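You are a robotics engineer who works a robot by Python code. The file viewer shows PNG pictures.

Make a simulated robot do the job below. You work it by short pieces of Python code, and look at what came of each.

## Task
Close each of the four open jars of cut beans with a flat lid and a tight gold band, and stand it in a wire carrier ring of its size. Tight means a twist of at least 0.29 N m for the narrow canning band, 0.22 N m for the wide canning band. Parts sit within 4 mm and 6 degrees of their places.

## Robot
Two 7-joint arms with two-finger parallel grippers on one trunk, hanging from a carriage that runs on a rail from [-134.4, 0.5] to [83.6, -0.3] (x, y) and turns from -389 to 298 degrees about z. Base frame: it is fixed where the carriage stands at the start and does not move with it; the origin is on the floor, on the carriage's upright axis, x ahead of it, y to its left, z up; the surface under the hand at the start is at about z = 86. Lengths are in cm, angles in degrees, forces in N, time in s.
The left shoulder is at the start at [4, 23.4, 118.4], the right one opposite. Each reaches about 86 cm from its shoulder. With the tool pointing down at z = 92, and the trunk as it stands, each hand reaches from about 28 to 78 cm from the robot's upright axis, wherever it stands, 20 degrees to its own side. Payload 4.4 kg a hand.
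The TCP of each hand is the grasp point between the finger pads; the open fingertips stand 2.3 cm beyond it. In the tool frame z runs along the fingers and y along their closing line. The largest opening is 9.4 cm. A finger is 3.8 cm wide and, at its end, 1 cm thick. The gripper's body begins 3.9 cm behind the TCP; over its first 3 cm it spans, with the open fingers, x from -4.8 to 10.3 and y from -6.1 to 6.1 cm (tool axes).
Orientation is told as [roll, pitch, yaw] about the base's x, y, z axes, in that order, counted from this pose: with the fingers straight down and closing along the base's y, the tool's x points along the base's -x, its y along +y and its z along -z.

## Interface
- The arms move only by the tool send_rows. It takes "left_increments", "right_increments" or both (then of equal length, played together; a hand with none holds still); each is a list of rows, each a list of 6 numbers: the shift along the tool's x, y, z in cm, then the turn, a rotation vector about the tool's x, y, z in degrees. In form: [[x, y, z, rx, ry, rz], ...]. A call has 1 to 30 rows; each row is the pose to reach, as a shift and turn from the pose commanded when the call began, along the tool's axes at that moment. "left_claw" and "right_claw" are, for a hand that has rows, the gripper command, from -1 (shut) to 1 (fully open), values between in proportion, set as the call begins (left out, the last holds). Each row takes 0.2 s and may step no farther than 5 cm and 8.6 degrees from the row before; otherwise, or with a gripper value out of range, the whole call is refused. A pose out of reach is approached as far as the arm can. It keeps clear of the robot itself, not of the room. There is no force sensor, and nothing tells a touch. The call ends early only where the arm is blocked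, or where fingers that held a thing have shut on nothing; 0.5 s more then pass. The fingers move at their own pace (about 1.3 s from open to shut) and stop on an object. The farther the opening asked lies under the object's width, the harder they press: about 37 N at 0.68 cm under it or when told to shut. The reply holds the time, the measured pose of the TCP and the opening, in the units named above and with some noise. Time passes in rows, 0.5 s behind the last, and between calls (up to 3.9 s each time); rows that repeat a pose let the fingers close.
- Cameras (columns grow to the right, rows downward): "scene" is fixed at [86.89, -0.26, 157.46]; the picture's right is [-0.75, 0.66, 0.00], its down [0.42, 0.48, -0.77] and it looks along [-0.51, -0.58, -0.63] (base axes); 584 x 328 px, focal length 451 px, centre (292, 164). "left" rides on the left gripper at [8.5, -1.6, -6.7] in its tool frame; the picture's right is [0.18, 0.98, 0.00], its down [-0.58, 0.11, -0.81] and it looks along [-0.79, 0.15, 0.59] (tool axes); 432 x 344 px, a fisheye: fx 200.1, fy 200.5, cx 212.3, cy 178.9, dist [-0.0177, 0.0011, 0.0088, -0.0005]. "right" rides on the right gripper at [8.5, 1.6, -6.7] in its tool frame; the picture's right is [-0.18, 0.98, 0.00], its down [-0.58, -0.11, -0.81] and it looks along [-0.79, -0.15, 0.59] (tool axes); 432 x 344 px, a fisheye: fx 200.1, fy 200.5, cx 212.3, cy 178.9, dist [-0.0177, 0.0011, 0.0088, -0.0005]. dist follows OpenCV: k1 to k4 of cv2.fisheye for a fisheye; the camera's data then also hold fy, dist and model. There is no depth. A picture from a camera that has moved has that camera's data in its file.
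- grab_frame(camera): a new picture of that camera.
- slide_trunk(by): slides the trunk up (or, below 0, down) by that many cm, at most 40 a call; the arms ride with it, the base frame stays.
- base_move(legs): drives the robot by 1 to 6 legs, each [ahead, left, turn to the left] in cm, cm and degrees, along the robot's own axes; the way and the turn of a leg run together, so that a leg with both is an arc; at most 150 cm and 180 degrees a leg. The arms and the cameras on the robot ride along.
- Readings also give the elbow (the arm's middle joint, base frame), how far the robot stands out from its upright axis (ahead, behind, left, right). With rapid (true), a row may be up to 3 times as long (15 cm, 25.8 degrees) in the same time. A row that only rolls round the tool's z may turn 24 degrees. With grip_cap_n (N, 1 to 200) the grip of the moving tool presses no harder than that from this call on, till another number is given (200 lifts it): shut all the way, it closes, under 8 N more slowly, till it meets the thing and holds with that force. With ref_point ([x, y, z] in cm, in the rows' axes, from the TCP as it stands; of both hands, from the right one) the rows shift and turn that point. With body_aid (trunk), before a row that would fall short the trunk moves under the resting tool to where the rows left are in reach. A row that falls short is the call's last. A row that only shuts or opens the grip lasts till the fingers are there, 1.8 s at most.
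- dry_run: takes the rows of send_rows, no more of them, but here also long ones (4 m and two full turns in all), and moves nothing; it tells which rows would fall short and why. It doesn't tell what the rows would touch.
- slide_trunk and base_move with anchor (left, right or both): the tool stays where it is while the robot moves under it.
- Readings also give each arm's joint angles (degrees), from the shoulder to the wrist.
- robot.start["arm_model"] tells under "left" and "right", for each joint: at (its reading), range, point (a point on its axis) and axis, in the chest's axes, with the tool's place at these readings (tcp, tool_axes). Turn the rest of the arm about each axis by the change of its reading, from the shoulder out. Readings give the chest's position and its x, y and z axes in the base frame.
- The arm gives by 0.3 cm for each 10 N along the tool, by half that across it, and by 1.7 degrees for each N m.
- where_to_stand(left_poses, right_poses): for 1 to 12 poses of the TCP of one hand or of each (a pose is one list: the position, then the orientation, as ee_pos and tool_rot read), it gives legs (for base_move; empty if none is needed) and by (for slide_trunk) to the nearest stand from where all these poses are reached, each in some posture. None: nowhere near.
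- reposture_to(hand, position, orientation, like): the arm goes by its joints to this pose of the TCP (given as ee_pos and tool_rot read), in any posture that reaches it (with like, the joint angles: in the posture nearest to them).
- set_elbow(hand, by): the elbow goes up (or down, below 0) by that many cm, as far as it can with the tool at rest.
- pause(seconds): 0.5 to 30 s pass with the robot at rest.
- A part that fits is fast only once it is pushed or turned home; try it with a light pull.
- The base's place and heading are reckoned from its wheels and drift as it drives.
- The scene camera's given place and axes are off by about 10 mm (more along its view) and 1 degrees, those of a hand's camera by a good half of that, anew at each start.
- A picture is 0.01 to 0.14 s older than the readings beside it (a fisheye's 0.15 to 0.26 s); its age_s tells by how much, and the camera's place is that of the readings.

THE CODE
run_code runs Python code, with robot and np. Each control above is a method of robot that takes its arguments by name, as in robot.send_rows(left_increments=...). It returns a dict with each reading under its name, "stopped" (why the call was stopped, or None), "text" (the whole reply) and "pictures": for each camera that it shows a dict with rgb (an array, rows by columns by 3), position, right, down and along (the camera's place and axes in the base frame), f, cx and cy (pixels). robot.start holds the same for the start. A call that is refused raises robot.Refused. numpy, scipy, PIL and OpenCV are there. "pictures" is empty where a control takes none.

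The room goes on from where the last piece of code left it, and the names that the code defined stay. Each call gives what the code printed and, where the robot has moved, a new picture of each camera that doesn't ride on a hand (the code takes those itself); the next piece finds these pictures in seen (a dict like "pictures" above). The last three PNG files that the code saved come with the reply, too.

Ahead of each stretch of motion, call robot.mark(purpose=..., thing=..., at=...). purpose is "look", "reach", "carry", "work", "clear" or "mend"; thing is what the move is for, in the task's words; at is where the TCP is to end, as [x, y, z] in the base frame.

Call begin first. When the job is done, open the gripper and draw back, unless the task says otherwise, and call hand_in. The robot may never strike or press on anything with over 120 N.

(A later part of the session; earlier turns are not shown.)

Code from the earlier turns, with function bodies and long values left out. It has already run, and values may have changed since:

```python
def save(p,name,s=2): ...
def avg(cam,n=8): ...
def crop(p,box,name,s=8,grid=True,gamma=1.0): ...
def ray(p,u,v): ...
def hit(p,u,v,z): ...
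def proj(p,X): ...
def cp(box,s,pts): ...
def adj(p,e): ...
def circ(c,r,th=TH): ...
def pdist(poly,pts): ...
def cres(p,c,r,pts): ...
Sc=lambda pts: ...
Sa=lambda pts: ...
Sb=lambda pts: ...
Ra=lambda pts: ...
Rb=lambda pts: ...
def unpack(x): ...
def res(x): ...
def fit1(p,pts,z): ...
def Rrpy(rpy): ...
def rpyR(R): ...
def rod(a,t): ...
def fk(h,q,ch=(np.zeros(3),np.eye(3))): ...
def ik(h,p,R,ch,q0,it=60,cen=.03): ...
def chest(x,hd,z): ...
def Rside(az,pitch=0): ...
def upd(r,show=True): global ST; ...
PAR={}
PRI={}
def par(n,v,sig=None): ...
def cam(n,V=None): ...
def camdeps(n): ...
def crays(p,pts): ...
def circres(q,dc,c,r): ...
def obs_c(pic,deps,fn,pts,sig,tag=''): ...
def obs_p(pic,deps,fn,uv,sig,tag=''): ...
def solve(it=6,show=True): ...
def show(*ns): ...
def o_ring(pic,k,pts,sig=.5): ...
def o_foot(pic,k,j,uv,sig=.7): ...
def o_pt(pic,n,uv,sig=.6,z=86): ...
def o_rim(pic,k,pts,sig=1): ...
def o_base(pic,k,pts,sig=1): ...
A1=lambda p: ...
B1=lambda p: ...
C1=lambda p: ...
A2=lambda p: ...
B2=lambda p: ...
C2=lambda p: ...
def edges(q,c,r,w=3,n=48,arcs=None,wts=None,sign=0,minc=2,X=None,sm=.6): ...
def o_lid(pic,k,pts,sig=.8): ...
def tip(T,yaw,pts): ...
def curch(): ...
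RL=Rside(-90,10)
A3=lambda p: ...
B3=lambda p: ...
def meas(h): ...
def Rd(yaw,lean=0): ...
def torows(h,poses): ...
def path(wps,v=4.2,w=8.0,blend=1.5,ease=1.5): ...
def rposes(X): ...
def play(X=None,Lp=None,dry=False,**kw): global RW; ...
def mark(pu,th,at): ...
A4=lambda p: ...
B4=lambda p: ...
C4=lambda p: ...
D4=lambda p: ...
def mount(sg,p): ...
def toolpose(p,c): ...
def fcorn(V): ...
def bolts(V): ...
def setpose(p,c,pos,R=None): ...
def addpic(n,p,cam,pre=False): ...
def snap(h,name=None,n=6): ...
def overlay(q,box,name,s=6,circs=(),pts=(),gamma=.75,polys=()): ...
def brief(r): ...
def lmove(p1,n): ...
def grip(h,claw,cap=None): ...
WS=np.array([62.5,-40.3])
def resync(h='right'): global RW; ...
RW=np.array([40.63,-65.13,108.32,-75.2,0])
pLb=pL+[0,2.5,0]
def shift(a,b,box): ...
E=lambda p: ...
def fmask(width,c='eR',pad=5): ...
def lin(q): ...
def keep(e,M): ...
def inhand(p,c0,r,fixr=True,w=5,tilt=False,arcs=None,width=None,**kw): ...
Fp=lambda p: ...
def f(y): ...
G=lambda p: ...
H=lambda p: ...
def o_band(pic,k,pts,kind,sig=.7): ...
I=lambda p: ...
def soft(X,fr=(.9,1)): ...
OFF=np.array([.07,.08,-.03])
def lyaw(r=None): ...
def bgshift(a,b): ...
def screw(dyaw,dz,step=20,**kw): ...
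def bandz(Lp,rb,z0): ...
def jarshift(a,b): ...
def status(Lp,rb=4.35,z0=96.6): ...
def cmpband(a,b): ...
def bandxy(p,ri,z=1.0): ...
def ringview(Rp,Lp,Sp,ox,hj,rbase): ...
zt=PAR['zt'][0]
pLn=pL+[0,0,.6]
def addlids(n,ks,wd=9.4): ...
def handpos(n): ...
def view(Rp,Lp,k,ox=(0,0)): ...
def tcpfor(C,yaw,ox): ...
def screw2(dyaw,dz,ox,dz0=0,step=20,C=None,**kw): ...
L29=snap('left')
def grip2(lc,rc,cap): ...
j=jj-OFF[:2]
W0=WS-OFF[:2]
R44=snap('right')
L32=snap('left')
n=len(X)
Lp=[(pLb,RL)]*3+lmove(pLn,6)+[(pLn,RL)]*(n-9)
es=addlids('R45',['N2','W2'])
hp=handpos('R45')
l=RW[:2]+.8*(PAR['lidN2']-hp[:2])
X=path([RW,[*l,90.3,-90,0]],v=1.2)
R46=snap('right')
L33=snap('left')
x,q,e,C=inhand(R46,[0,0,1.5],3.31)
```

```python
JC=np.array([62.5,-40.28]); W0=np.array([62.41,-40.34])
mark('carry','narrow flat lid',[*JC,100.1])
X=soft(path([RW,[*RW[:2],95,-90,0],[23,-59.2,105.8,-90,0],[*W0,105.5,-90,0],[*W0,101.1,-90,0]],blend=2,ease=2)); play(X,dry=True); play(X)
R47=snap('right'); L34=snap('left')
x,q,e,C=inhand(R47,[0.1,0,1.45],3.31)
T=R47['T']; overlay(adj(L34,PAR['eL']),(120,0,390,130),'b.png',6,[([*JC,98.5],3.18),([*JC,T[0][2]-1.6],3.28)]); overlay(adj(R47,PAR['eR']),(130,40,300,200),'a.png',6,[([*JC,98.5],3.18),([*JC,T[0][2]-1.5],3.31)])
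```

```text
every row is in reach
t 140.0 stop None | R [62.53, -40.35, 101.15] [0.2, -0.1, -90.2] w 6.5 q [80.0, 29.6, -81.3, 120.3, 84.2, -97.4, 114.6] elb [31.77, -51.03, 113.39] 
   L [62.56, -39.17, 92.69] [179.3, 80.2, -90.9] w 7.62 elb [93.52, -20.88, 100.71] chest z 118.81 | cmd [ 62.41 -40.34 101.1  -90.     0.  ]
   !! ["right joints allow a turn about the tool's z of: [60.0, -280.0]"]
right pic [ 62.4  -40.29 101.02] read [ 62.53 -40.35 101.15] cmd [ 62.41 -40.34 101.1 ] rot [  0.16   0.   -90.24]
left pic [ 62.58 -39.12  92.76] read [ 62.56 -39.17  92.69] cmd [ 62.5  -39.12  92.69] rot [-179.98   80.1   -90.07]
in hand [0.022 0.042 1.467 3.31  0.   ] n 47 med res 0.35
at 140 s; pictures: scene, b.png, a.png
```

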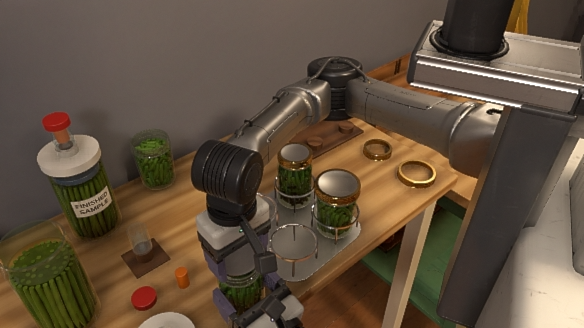

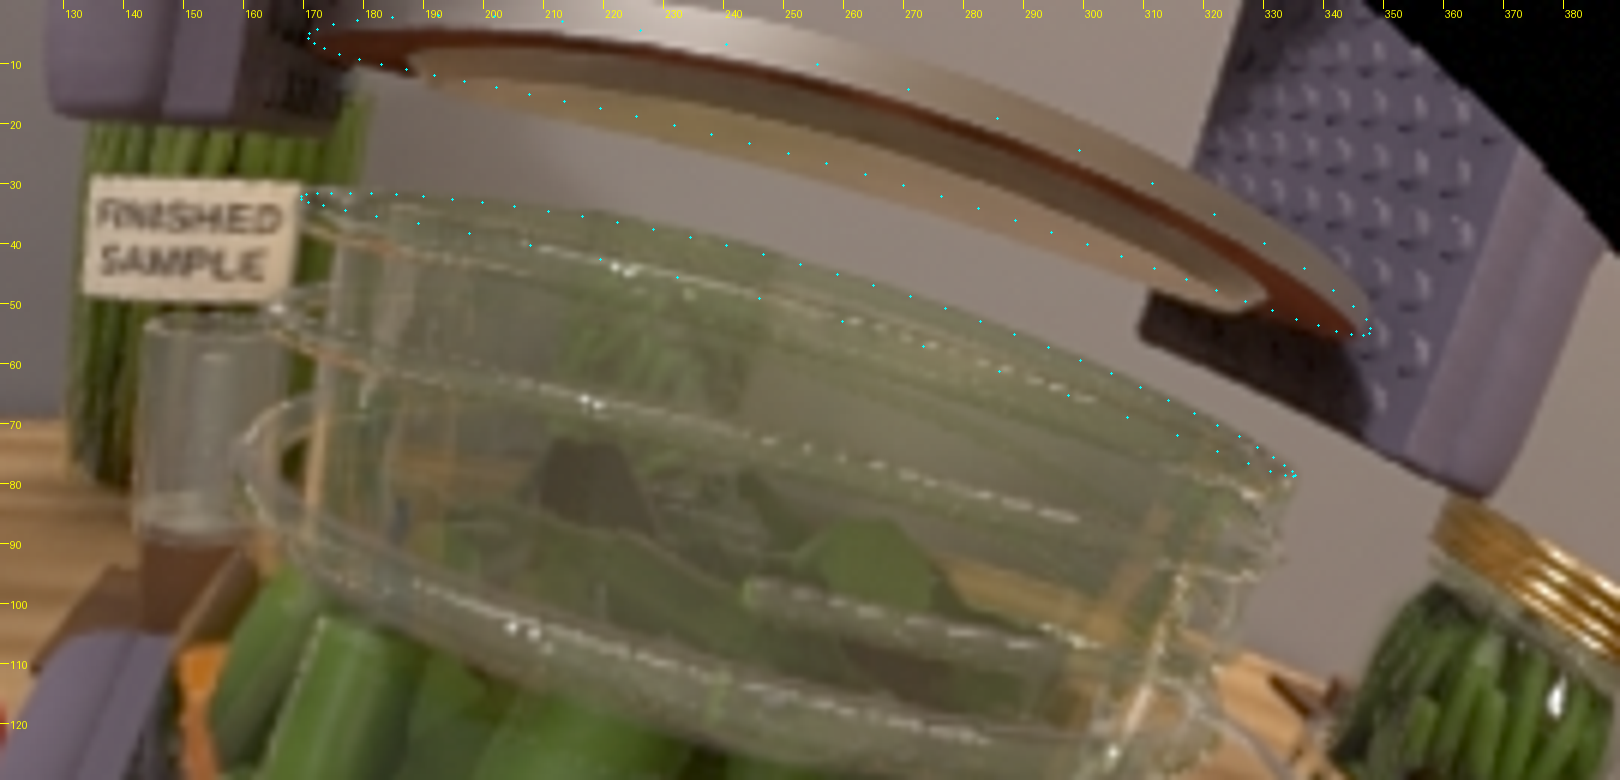

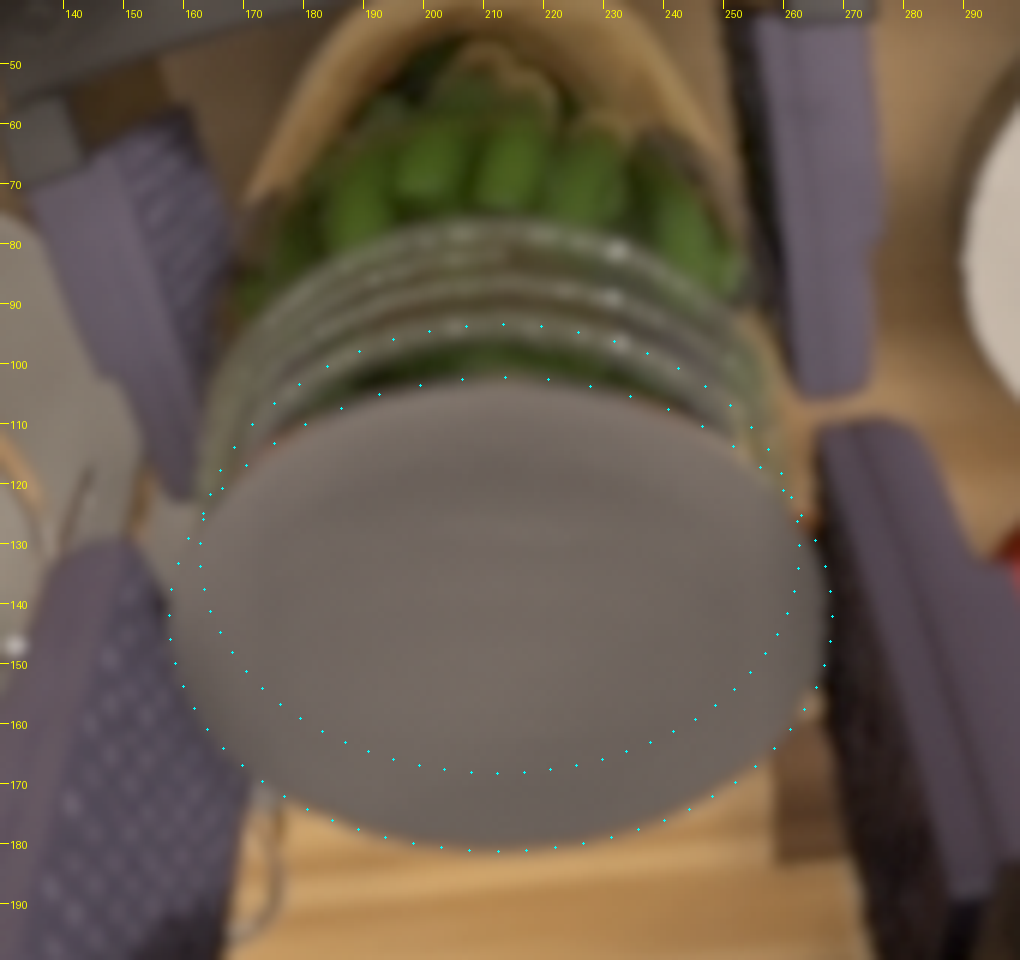

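```python
t=RW+[-.02,.06,0,0,0]; t[2]=100.1
play(np.array([t+[0,0,dz,0,0] for dz in (.7,.3,.05,0)]))
L35=snap('left'); overlay(adj(L35,PAR['eL']),(120,0,390,130),'b.png',5,[([*JC,98.5],3.18)])
```

```text
t 141.1 stop None | R [62.57, -40.31, 100.69] [-0.7, 0.0, -90.4] w 6.5 q [79.8, 29.2, -81.8, 119.9, 84.1, -97.8, 114.9] elb [31.93, -50.67, 113.33] 
   L [62.56, -39.18, 92.69] [179.7, 80.1, -90.4] w 7.62 elb [93.52, -20.88, 100.71] chest z 118.83 | cmd [ 62.39 -40.28 100.1  -90.     0.  ]
   !! ["right joints allow a turn about the tool's z of: [60.0, -280.0]"]
left pic [ 62.58 -39.13  92.77] read [ 62.56 -39.18  92.69] cmd [ 62.5  -39.12  92.69] rot [-179.59   80.17  -89.69]
at 141 s; pictures: scene, b.png
```

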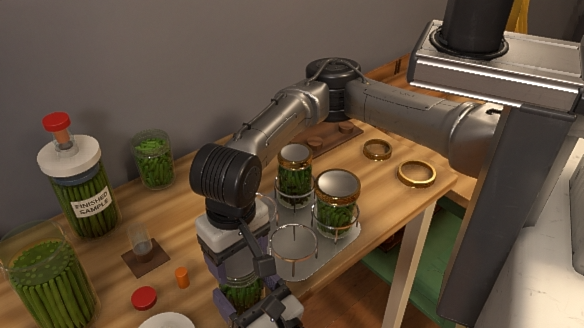

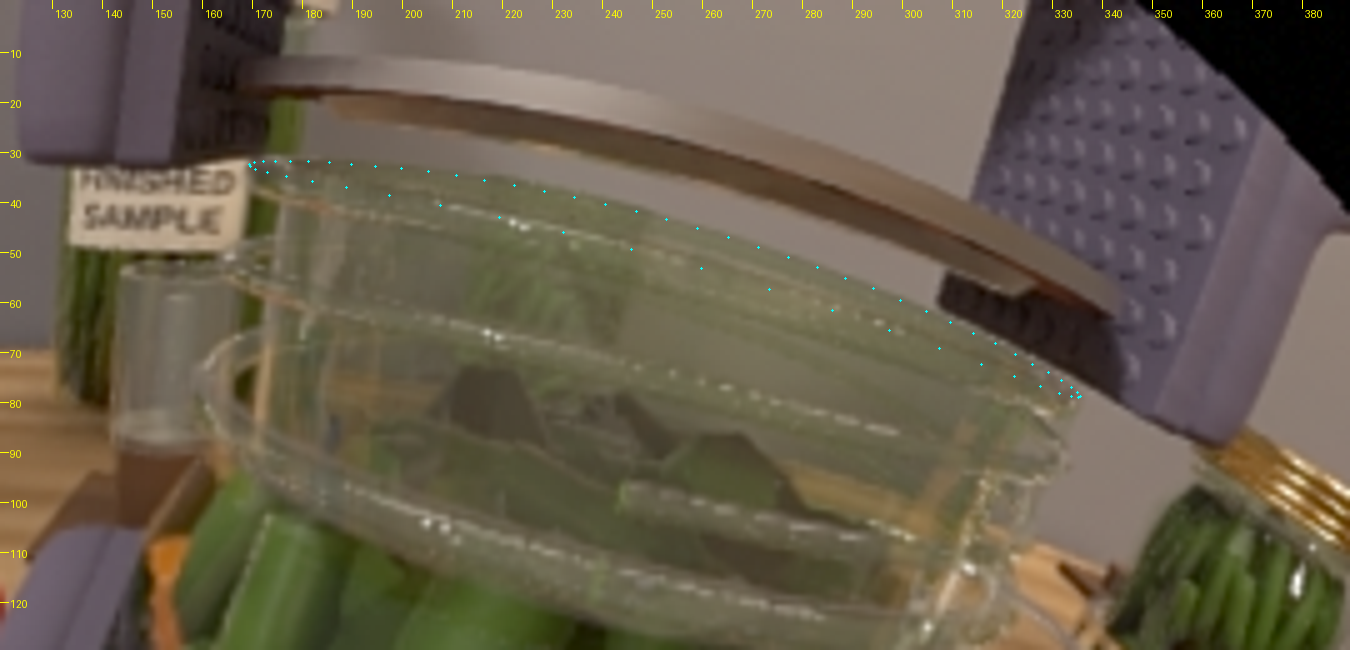

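```python
R48=snap('right'); x,q,e,C=inhand(R48,[0.05,0,1.45],3.31); T=R48['T']
overlay(adj(R48,PAR['eR']),(130,40,300,200),'a.png',6,[([*JC,98.5],3.18),([*JC,T[0][2]-1.5],3.31)])
L35=snap('left',n=10); qL=adj(L35,PAR['eL'])
tips=[T[0]+np.array([[x_,sg*3.25,2.3] for x_ in np.linspace(-1.9,1.9,9)])@T[1].T for sg in (-1,1)]
overlay(qL,(140,0,200,70),'b.png',12,[([*JC,98.5],3.18),([*JC,99.05],3.28)],polys=tips); overlay(qL,(295,40,375,110),'c.png',12,[([*JC,98.5],3.18),([*JC,99.05],3.28)],polys=tips)
```

```text
right pic [ 62.41 -40.29 100.65] read [ 62.57 -40.31 100.69] cmd [ 62.39 -40.28 100.1 ] rot [ -0.69  -0.12 -90.31]
in hand [-0.032  0.025  1.506  3.31  -0.   ] n 42 med res 0.2
left pic [ 62.58 -39.13  92.77] read [ 62.56 -39.18  92.69] cmd [ 62.5  -39.12  92.69] rot [-179.59   80.17  -89.69]
at 141 s; pictures: a.png, b.png, c.png
```

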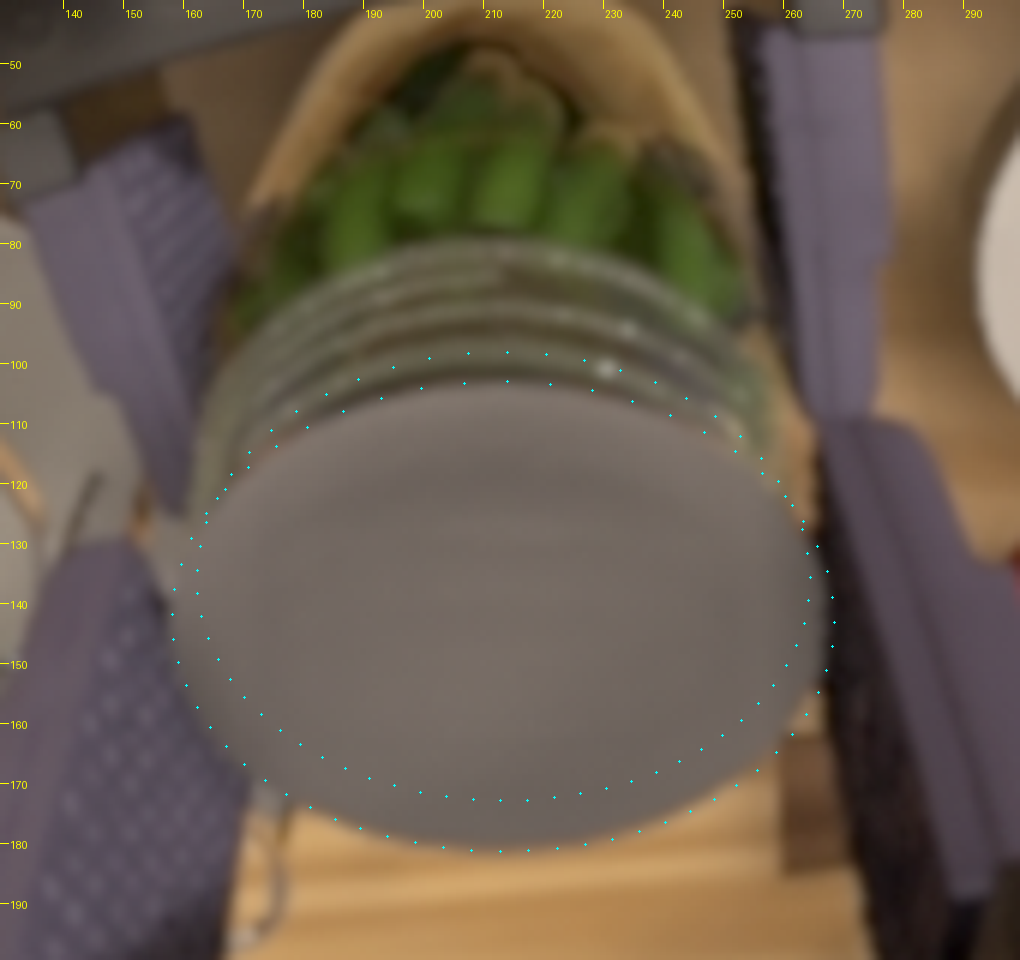

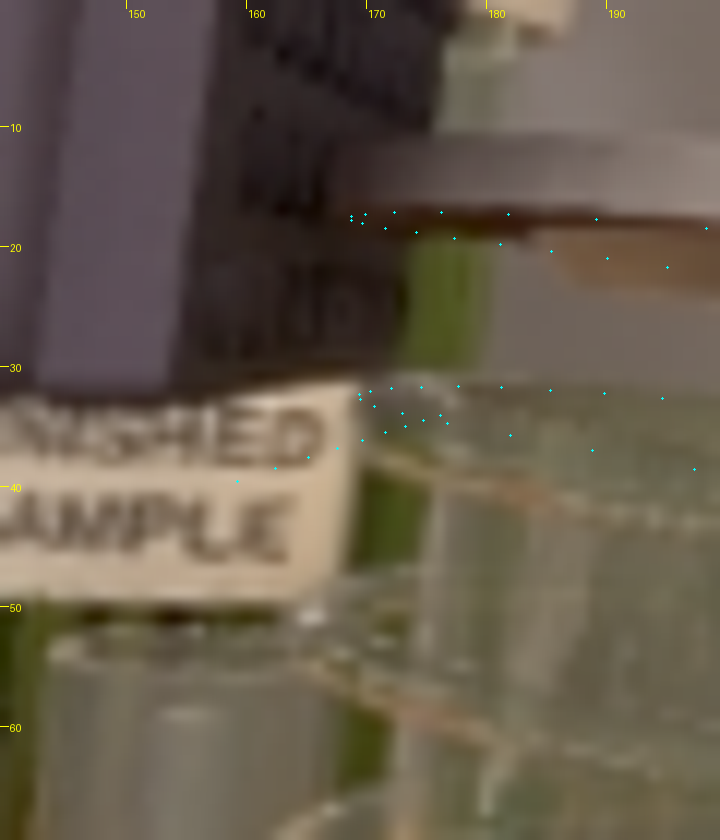

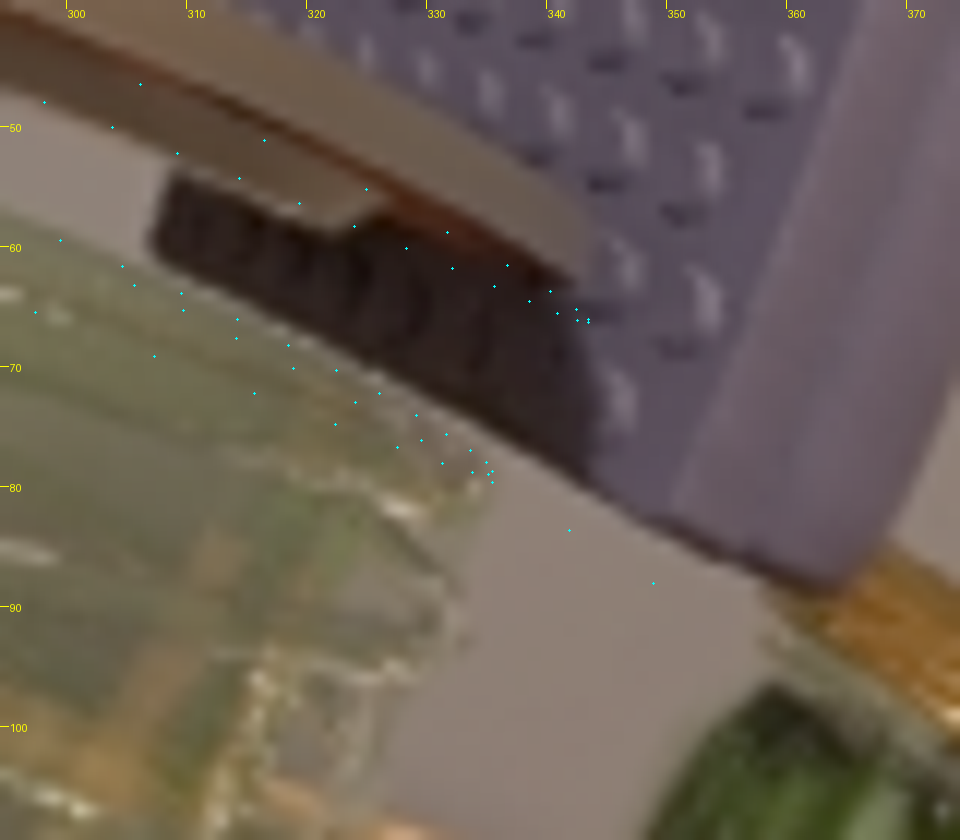

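```python
mark('mend','narrow flat lid',[*JC,100.15])
t=RW+[-.09,0,0,0,0]; t[2]=100.17
play(np.array([t+[0,0,dz,0,0] for dz in (.65,.68,.5,.25,.04,0)]),right_claw=-1.0,grip_cap_n=9)
L36=snap('left'); overlay(adj(L36,PAR['eL']),(120,0,390,130),'b.png',5,[([*JC,98.5],3.18)])
```

```text
t 142.6 stop None | R [62.53, -40.36, 100.27] [0.1, 0.0, -89.9] w 6.53 q [79.0, 29.7, -81.9, 120.3, 83.1, -96.9, 114.1] elb [31.81, -51.07, 112.73] 
   L [62.56, -39.17, 92.69] [179.3, 80.0, -90.8] w 7.62 elb [93.52, -20.88, 100.71] chest z 118.81 | cmd [ 62.3  -40.28 100.17 -90.     0.  ]
   !! ["right joints allow a turn about the tool's z of: [60.0, -280.0]"]
left pic [ 62.58 -39.13  92.76] read [ 62.56 -39.17  92.69] cmd [ 62.5  -39.12  92.69] rot [-179.98   80.11  -90.08]
at 143 s; pictures: scene, b.png
```

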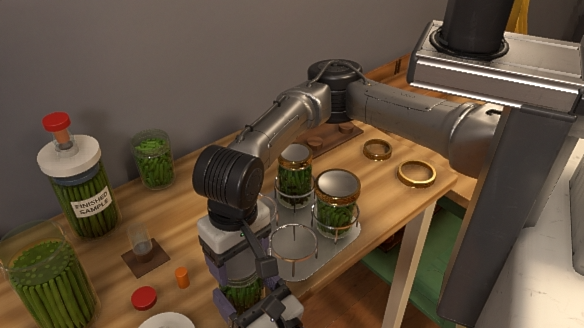

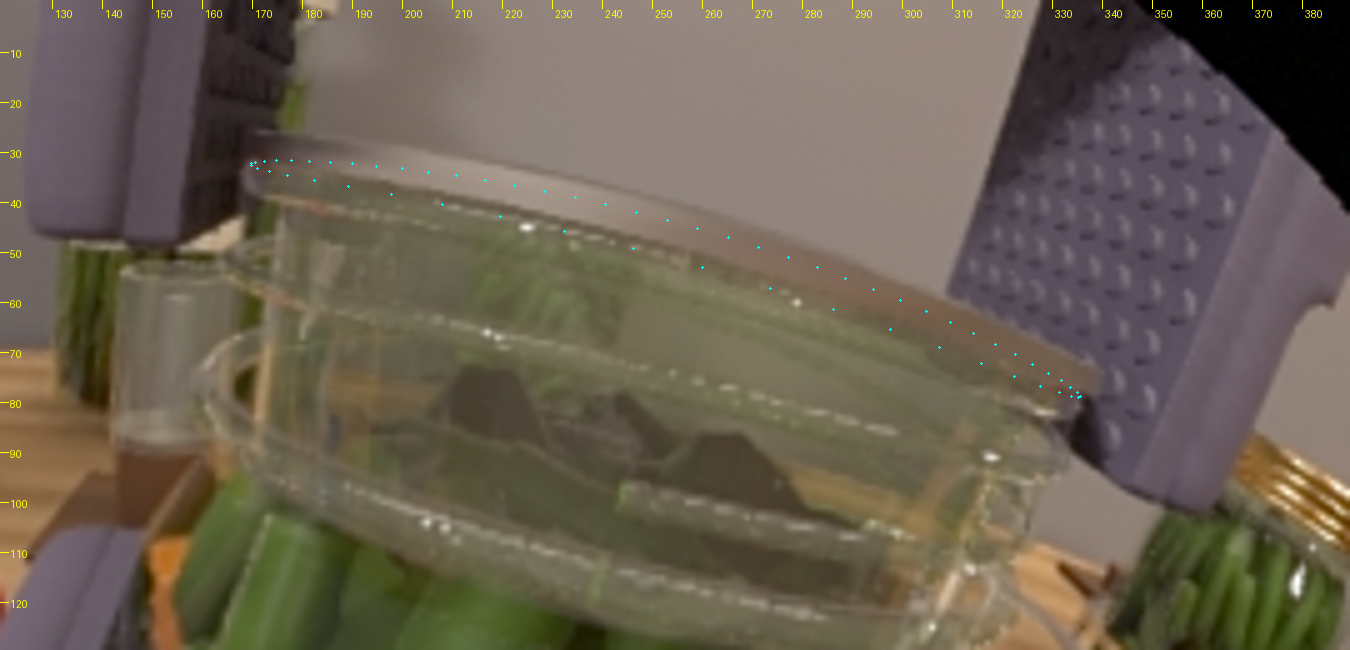

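```python
mark('clear','narrow flat lid',[*JC,105])
grip('right',.85,24)
b=PAR['bandN1']-[.07,.05]
mark('reach','narrow gold band',[*b,88.7])
X=soft(path([RW,[*RW[:2],102,-90,0],[*RW[:2],105.8,-80,0],[24,-50.5,105.8,5,0],[*b,98,38,0],[*b,92.5,45,0]],blend=1.5,w=8.3,ease=2.5),(.95,1)); print(len(X)); play(X,dry=True); play(X)
R49=snap('right'); L37=snap('left')
overlay(adj(L37,PAR['eL']),(120,0,390,130),'b.png',5,[([*JC,98.5],3.18)])
overlay(adj(R49,PAR['eR']),(130,30,300,180),'a.png',7,[([*PAR['bandN1'],87.6],2.82),([*PAR['bandN1'],86],3.45)])
```

```text
t 143.4 stop None | R [62.26, -40.22, 100.06] [0.1, 0.0, -89.9] w 8.73 q [78.9, 29.8, -81.9, 120.5, 82.9, -96.9, 114.2] elb [31.65, -50.62, 112.8] 
   L [62.57, -39.17, 92.69] [179.3, 80.0, -90.8] w 7.62 elb [93.52, -20.88, 100.71] chest z 118.75 | cmd [ 62.3  -40.28 100.17 -90.     0.  ]
   !! ["right joints allow a turn about the tool's z of: [60.0, -280.0]"]
21
every row is in reach
t 147.8 stop None | R [11.25, -53.83, 92.45] [0.0, -0.3, 45.0] w 8.73 q [67.4, 99.4, -88.0, 107.8, 87.4, -69.5, -101.3] elb [-3.17, -26.63, 120.33] 
   L [62.58, -39.16, 92.69] [179.3, 80.0, -90.8] w 7.62 elb [93.32, -20.73, 100.6] chest z 118.88 | cmd [ 11.2  -53.91  92.5   45.     0.  ]
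   !! ["right joints allow a turn about the tool's z of: [270.0, -70.0]"]
right pic [ 11.12 -53.82  92.45] read [ 11.25 -53.83  92.45] cmd [ 11.2  -53.91  92.5 ] rot [-0.03 -0.27 45.01]
left pic [ 62.59 -39.11  92.77] read [ 62.58 -39.16  92.69] cmd [ 62.5  -39.12  92.69] rot [-179.98   80.12  -90.1 ]
at 148 s; pictures: scene, b.png, a.png
```

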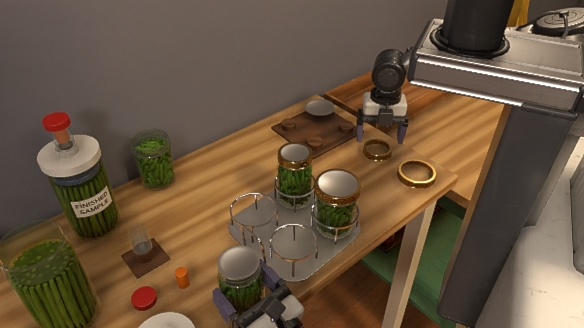

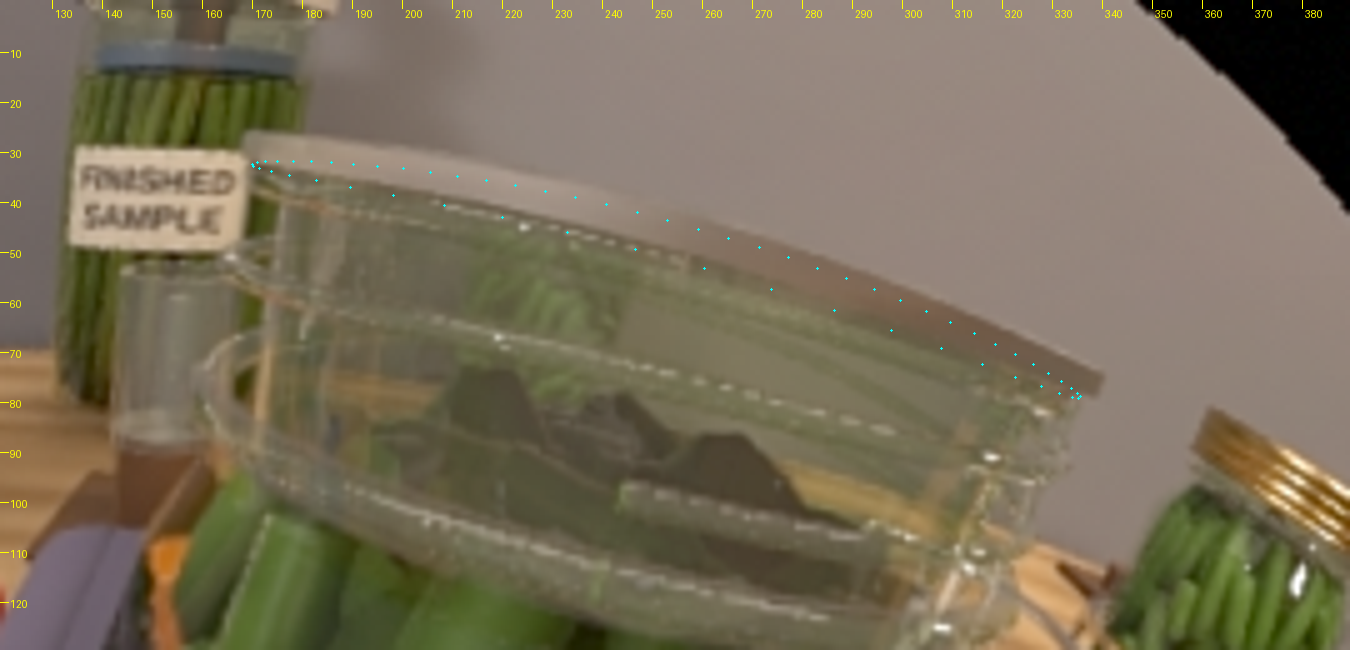

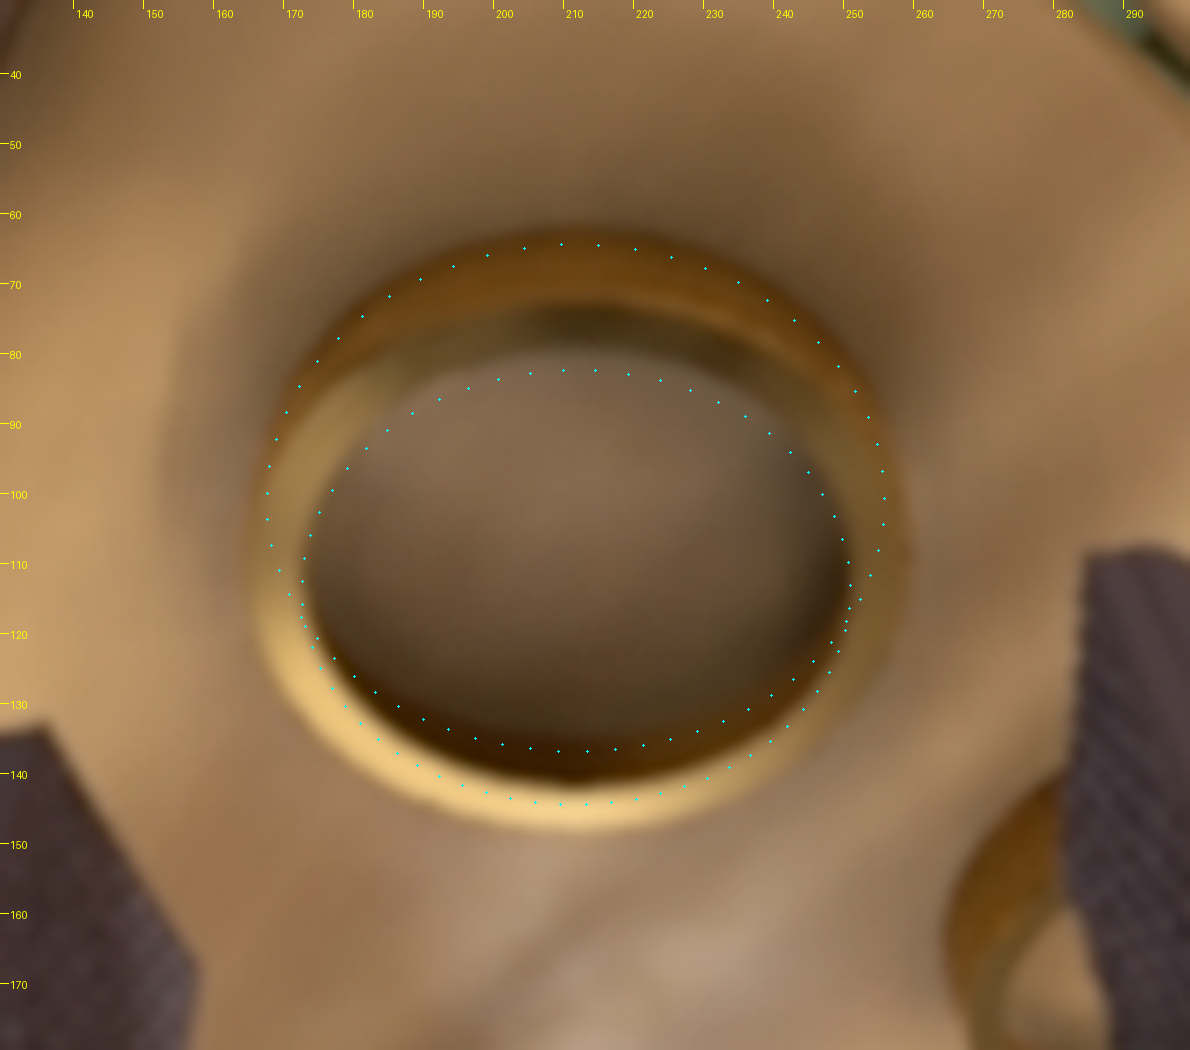

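```python
b=RW[:2]+(Rd(45)@[.17,0,0])[:2]
play(path([RW,[*b,90.8,45,0],[*b,88.68,45,0]],v=1.6))
grip('right',-1,24)
R50=snap('right'); ox=bandxy(R50,2.82); view(R50,None,'N')
```

```text
t 149.1 stop None | R [11.18, -53.88, 88.57] [0.0, -0.3, 45.0] w 8.73 q [64.3, 96.9, -91.0, 105.3, 85.9, -63.7, -100.8] elb [-2.78, -28.31, 119.52] 
   L [62.58, -39.16, 92.69] [179.3, 80.0, -90.8] w 7.62 elb [93.32, -20.73, 100.6] chest z 118.88 | cmd [ 11.07 -54.03  88.68  45.     0.  ]
   !! ["right joints allow a turn about the tool's z of: [270.0, -70.0]"]
t 150.3 stop None | R [11.18, -53.91, 88.6] [-0.1, -0.1, 44.8] w 7.02 q [64.3, 96.9, -91.0, 105.5, 85.6, -63.6, -100.5] elb [-2.78, -28.31, 119.52] 
   L [62.58, -39.16, 92.69] [179.3, 80.0, -90.8] w 7.62 elb [93.32, -20.73, 100.6] chest z 118.88 | cmd [ 11.07 -54.03  88.68  45.     0.  ]
   !! ["right joints allow a turn about the tool's z of: [270.0, -70.0]"]
right pic [ 11.11 -53.96  88.62] read [ 11.18 -53.91  88.6 ] cmd [ 11.07 -54.03  88.68] rot [-0.06  0.03 44.83]
band in hand [-0.1  -0.14] 26 0.47
at 150 s; pictures: scene, a.png
```

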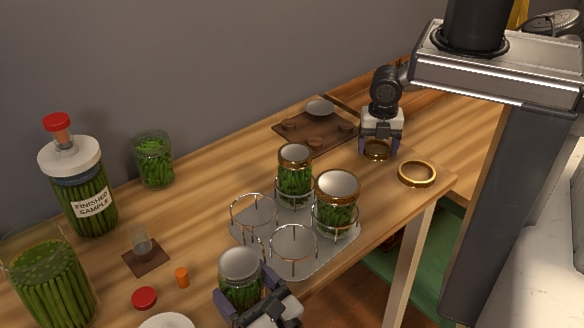

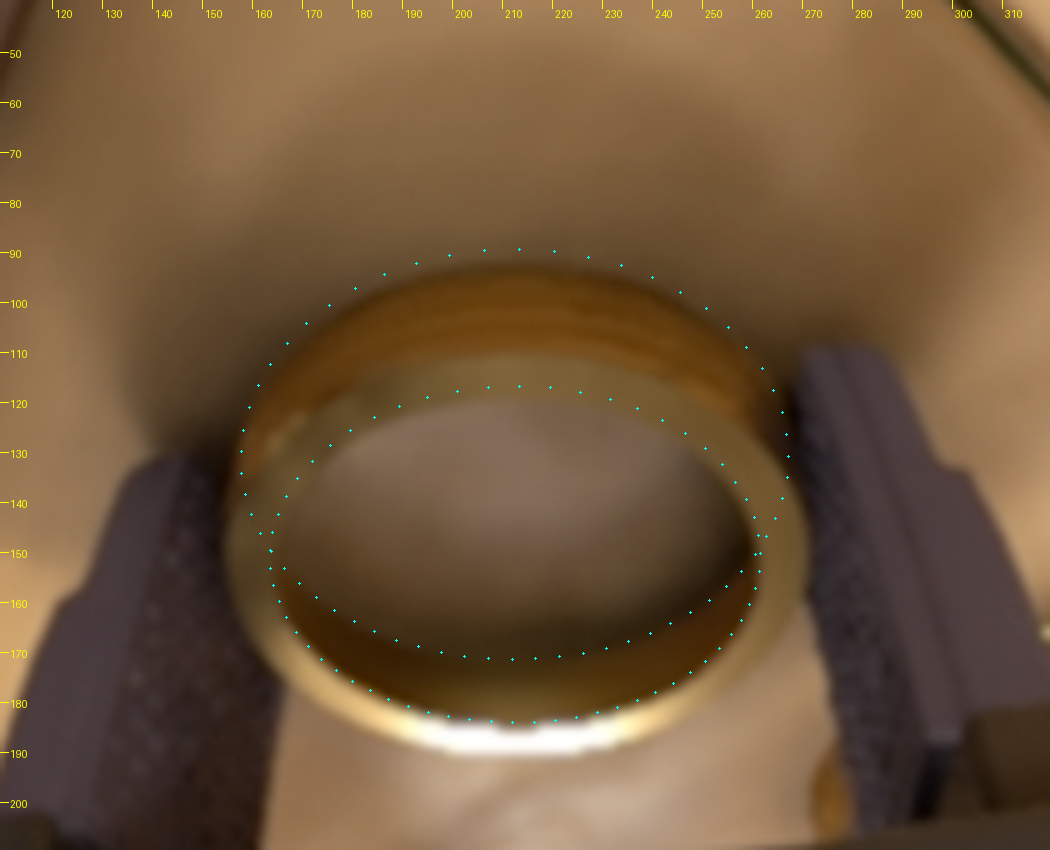

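```python
JC=np.array([62.47,-40.27]); W0=np.array([62.52,-40.36]); ox=np.array([-.03,0])
mark('carry','narrow gold band',[*JC,100.3])
X=soft(path([RW,[*b,94,47,0],[22,-51,106,78,0],[*W0,106,172,0],[*W0,101.9,180,0]],blend=1.5,w=8.3,ease=2.5),(.95,1)); print(len(X)); play(X,dry=True); play(X)
R51=snap('right'); L38=snap('left'); ox=bandxy(R51,2.82); view(R51,L38,'N',ox)
```

```text
21
every row is in reach
t 154.7 stop None | R [62.6, -40.35, 101.82] [0.0, -0.2, 179.8] w 7.02 q [83.1, 29.5, -83.2, 119.9, 86.6, -96.0, -155.1] elb [31.99, -51.2, 114.84] 
   L [62.57, -39.16, 92.69] [179.3, 80.0, -90.7] w 7.62 elb [93.33, -20.9, 100.33] chest z 118.69 | cmd [ 62.52 -40.36 101.9  180.     0.  ]
   !! ["right joints allow a turn about the tool's z of: [330.0, -10.0]"]
right pic [ 62.56 -40.48 101.87] read [ 62.6  -40.35 101.82] cmd [ 62.52 -40.36 101.9 ] rot [ -0.06  -0.2  179.82]
left pic [ 62.59 -39.11  92.76] read [ 62.57 -39.16  92.69] cmd [ 62.5  -39.12  92.69] rot [-179.95   80.1   -89.99]
band in hand [-0.07  0.  ] 31 0.28
at 155 s; pictures: scene, a.png, b.png
```

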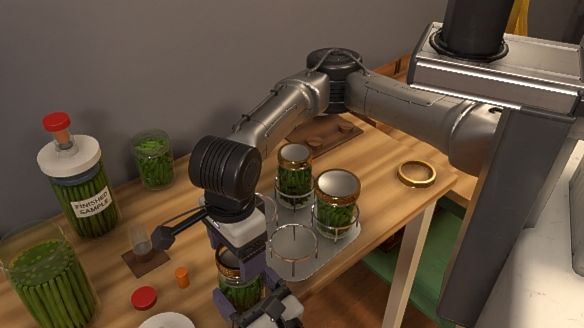

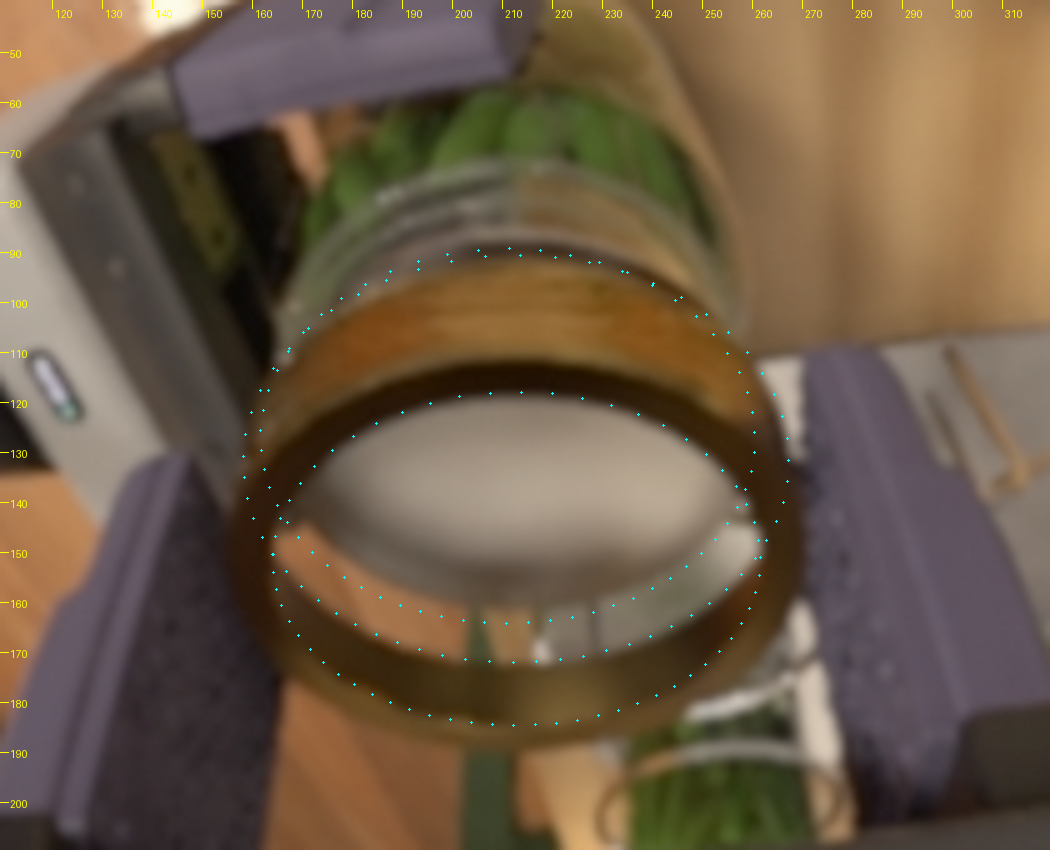

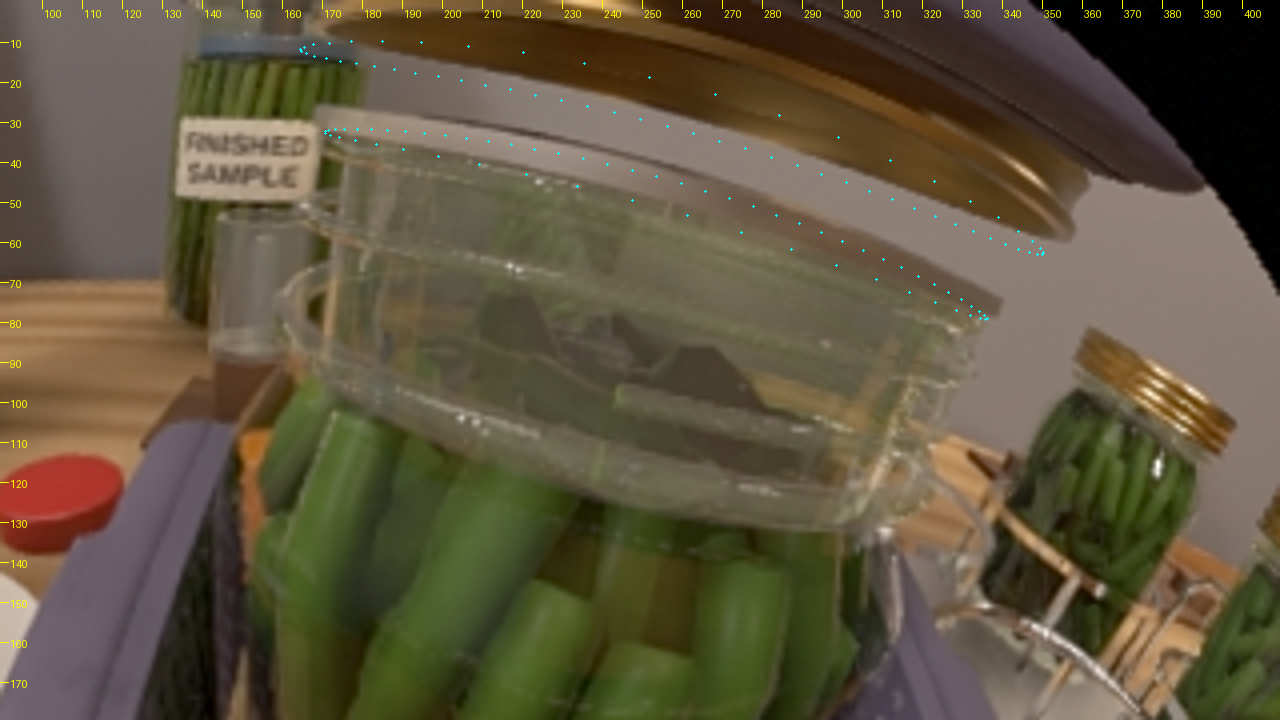

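```python
Lref=L38; print(lyaw())
t=RW+[.06,.04,0,0,0]; t[2]=100.25
play(np.array([t+[0,0,dz,0,0] for dz in (1.3,.85,.4,.08,0)]))
R52=snap('right'); L39=snap('left'); bandxy(R52,2.82); status(L39,3.5,97.7); view(R52,L39,'N',ox)
```

```text
(np.float64(0.01), np.float64(0.01))
t 155.9 stop None | R [62.7, -40.19, 100.35] [0.0, -0.2, 179.6] w 7.02 q [81.6, 29.5, -84.4, 119.9, 84.4, -95.0, -155.2] elb [31.99, -51.18, 113.79] 
   L [62.57, -39.16, 92.69] [179.4, 79.9, -90.7] w 7.62 elb [93.33, -20.9, 100.33] chest z 118.69 | cmd [ 62.58 -40.32 100.25 180.     0.  ]
   !! ["right joints allow a turn about the tool's z of: [330.0, -10.0]"]
right pic [ 62.58 -40.16 100.17] read [ 62.7  -40.19 100.35] cmd [ 62.58 -40.32 100.25] rot [ -0.09  -0.11 179.8 ]
left pic [ 62.58 -39.11  92.76] read [ 62.57 -39.16  92.69] cmd [ 62.5  -39.12  92.69] rot [-179.9    80.01  -89.98]
band in hand [0.   0.01] 34 0.39
right lag -0.4 left yaw [-0.09, -0.02] bg [[-0.09000000357627869, 0.009999999776482582], [-0.05999999865889549, 0.05999999865889549], [-0.07000000029802322, -0.07000000029802322]] jar (array([-0.11,  0.25], dtype=float32), 0.992) band z [97.77, 97.78, 97.78]
at 156 s; pictures: scene, a.png, b.png
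```

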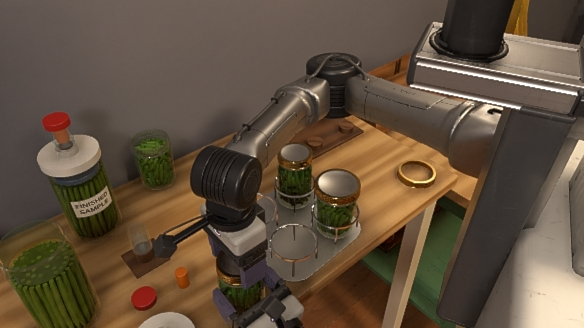

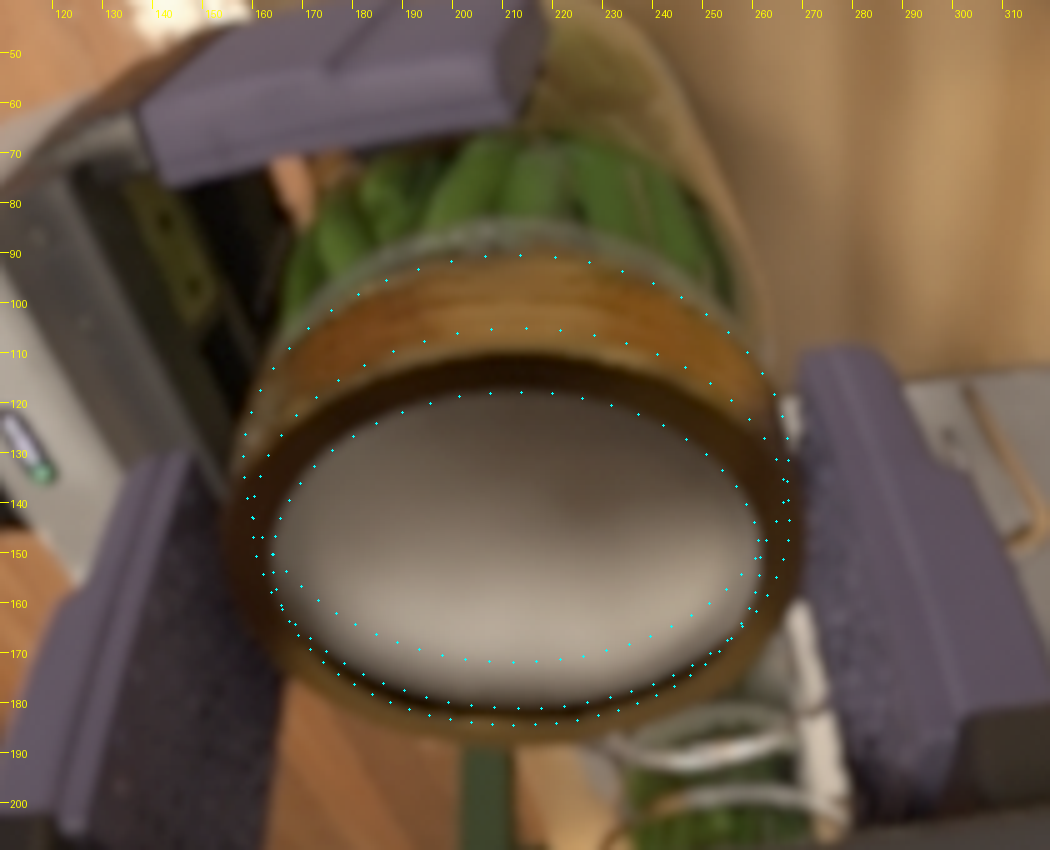

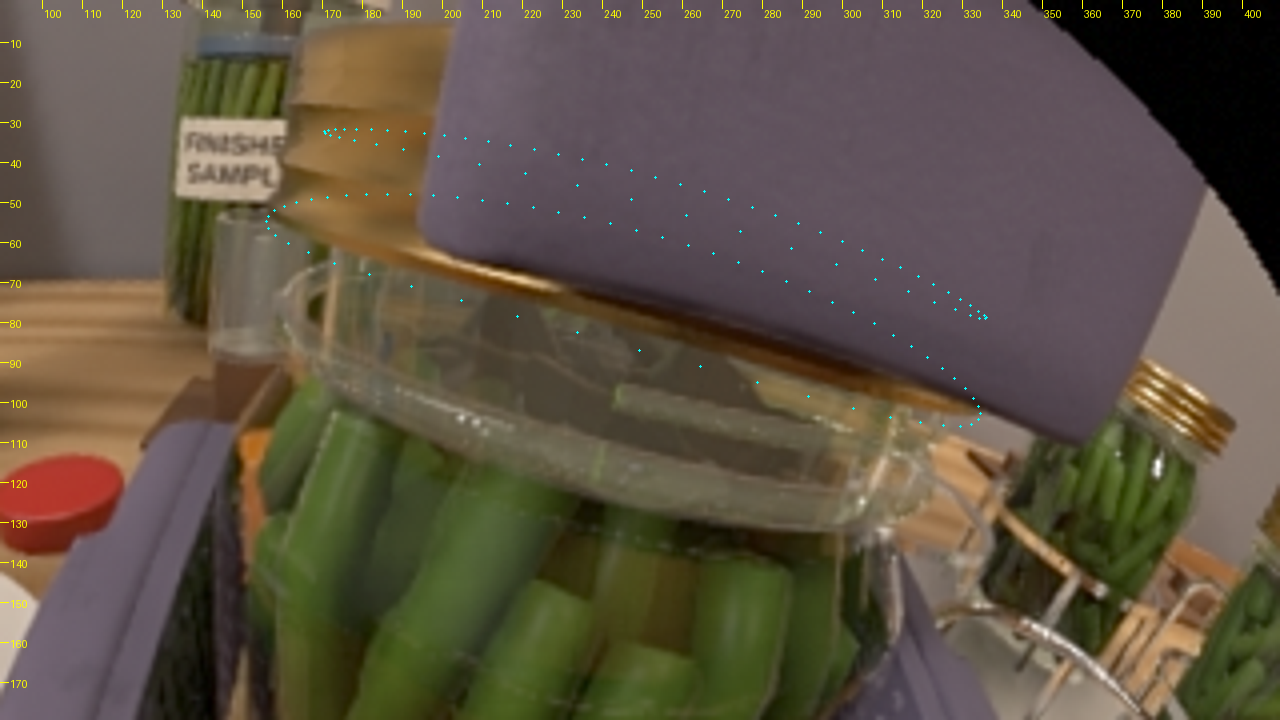

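```python
ox=np.array([0.,0])
mark('work','narrow gold band',[*JC,99.75])
screw2(305,-.4,ox,dz0=-.11,C=np.array([62.48,-40.34]))
R53=snap('right'); L40=snap('left'); bandxy(R53,2.82); status(L40,3.5,97.4); cmpband(L29,L40); view(R53,L40,'N',ox)
```

```text
t 160.4 stop None | R [62.54, -40.38, 99.66] [0.0, 0.0, -124.7] w 7.13 q [74.5, 28.9, -77.6, 119.9, 80.6, -100.9, 148.1] elb [31.75, -49.89, 110.25] 
   L [62.57, -39.2, 92.69] [179.1, 80.1, -91.3] w 7.62 elb [93.33, -21.11, 100.72] chest z 118.84 | cmd [  62.48  -40.34   99.74 -125.      0.  ]
   !! ["right joints allow a turn about the tool's z of: [20.0, -320.0]"]
right pic [ 62.47 -40.35  99.69] read [ 62.54 -40.38  99.66] cmd [ 62.48 -40.34  99.74] rot [  -0.15   -0.03 -124.58]
left pic [ 62.5  -39.11  92.62] read [ 62.57 -39.2   92.69] cmd [ 62.5  -39.12  92.69] rot [179.48  80.04 -90.95]
band in hand [ 0.09 -0.02] 34 0.46
right lag 0.3 left yaw [-0.39, -0.44] bg [[-1.9199999570846558, 1.0], [-1.2699999809265137, 1.4199999570846558], [-0.9800000190734863, -1.4600000381469727]] jar (array([-0.16, -0.13], dtype=float32), 0.991) band z [97.42, 97.38, 97.2]
top (array([ 0.98, -1.78], dtype=float32), 0.988); mid (array([ 1.49, -1.36], dtype=float32), 0.976); bot (array([-8.78, -5.18], dtype=float32), 0.885); beans None;
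at 160 s; pictures: scene, a.png, b.png
```

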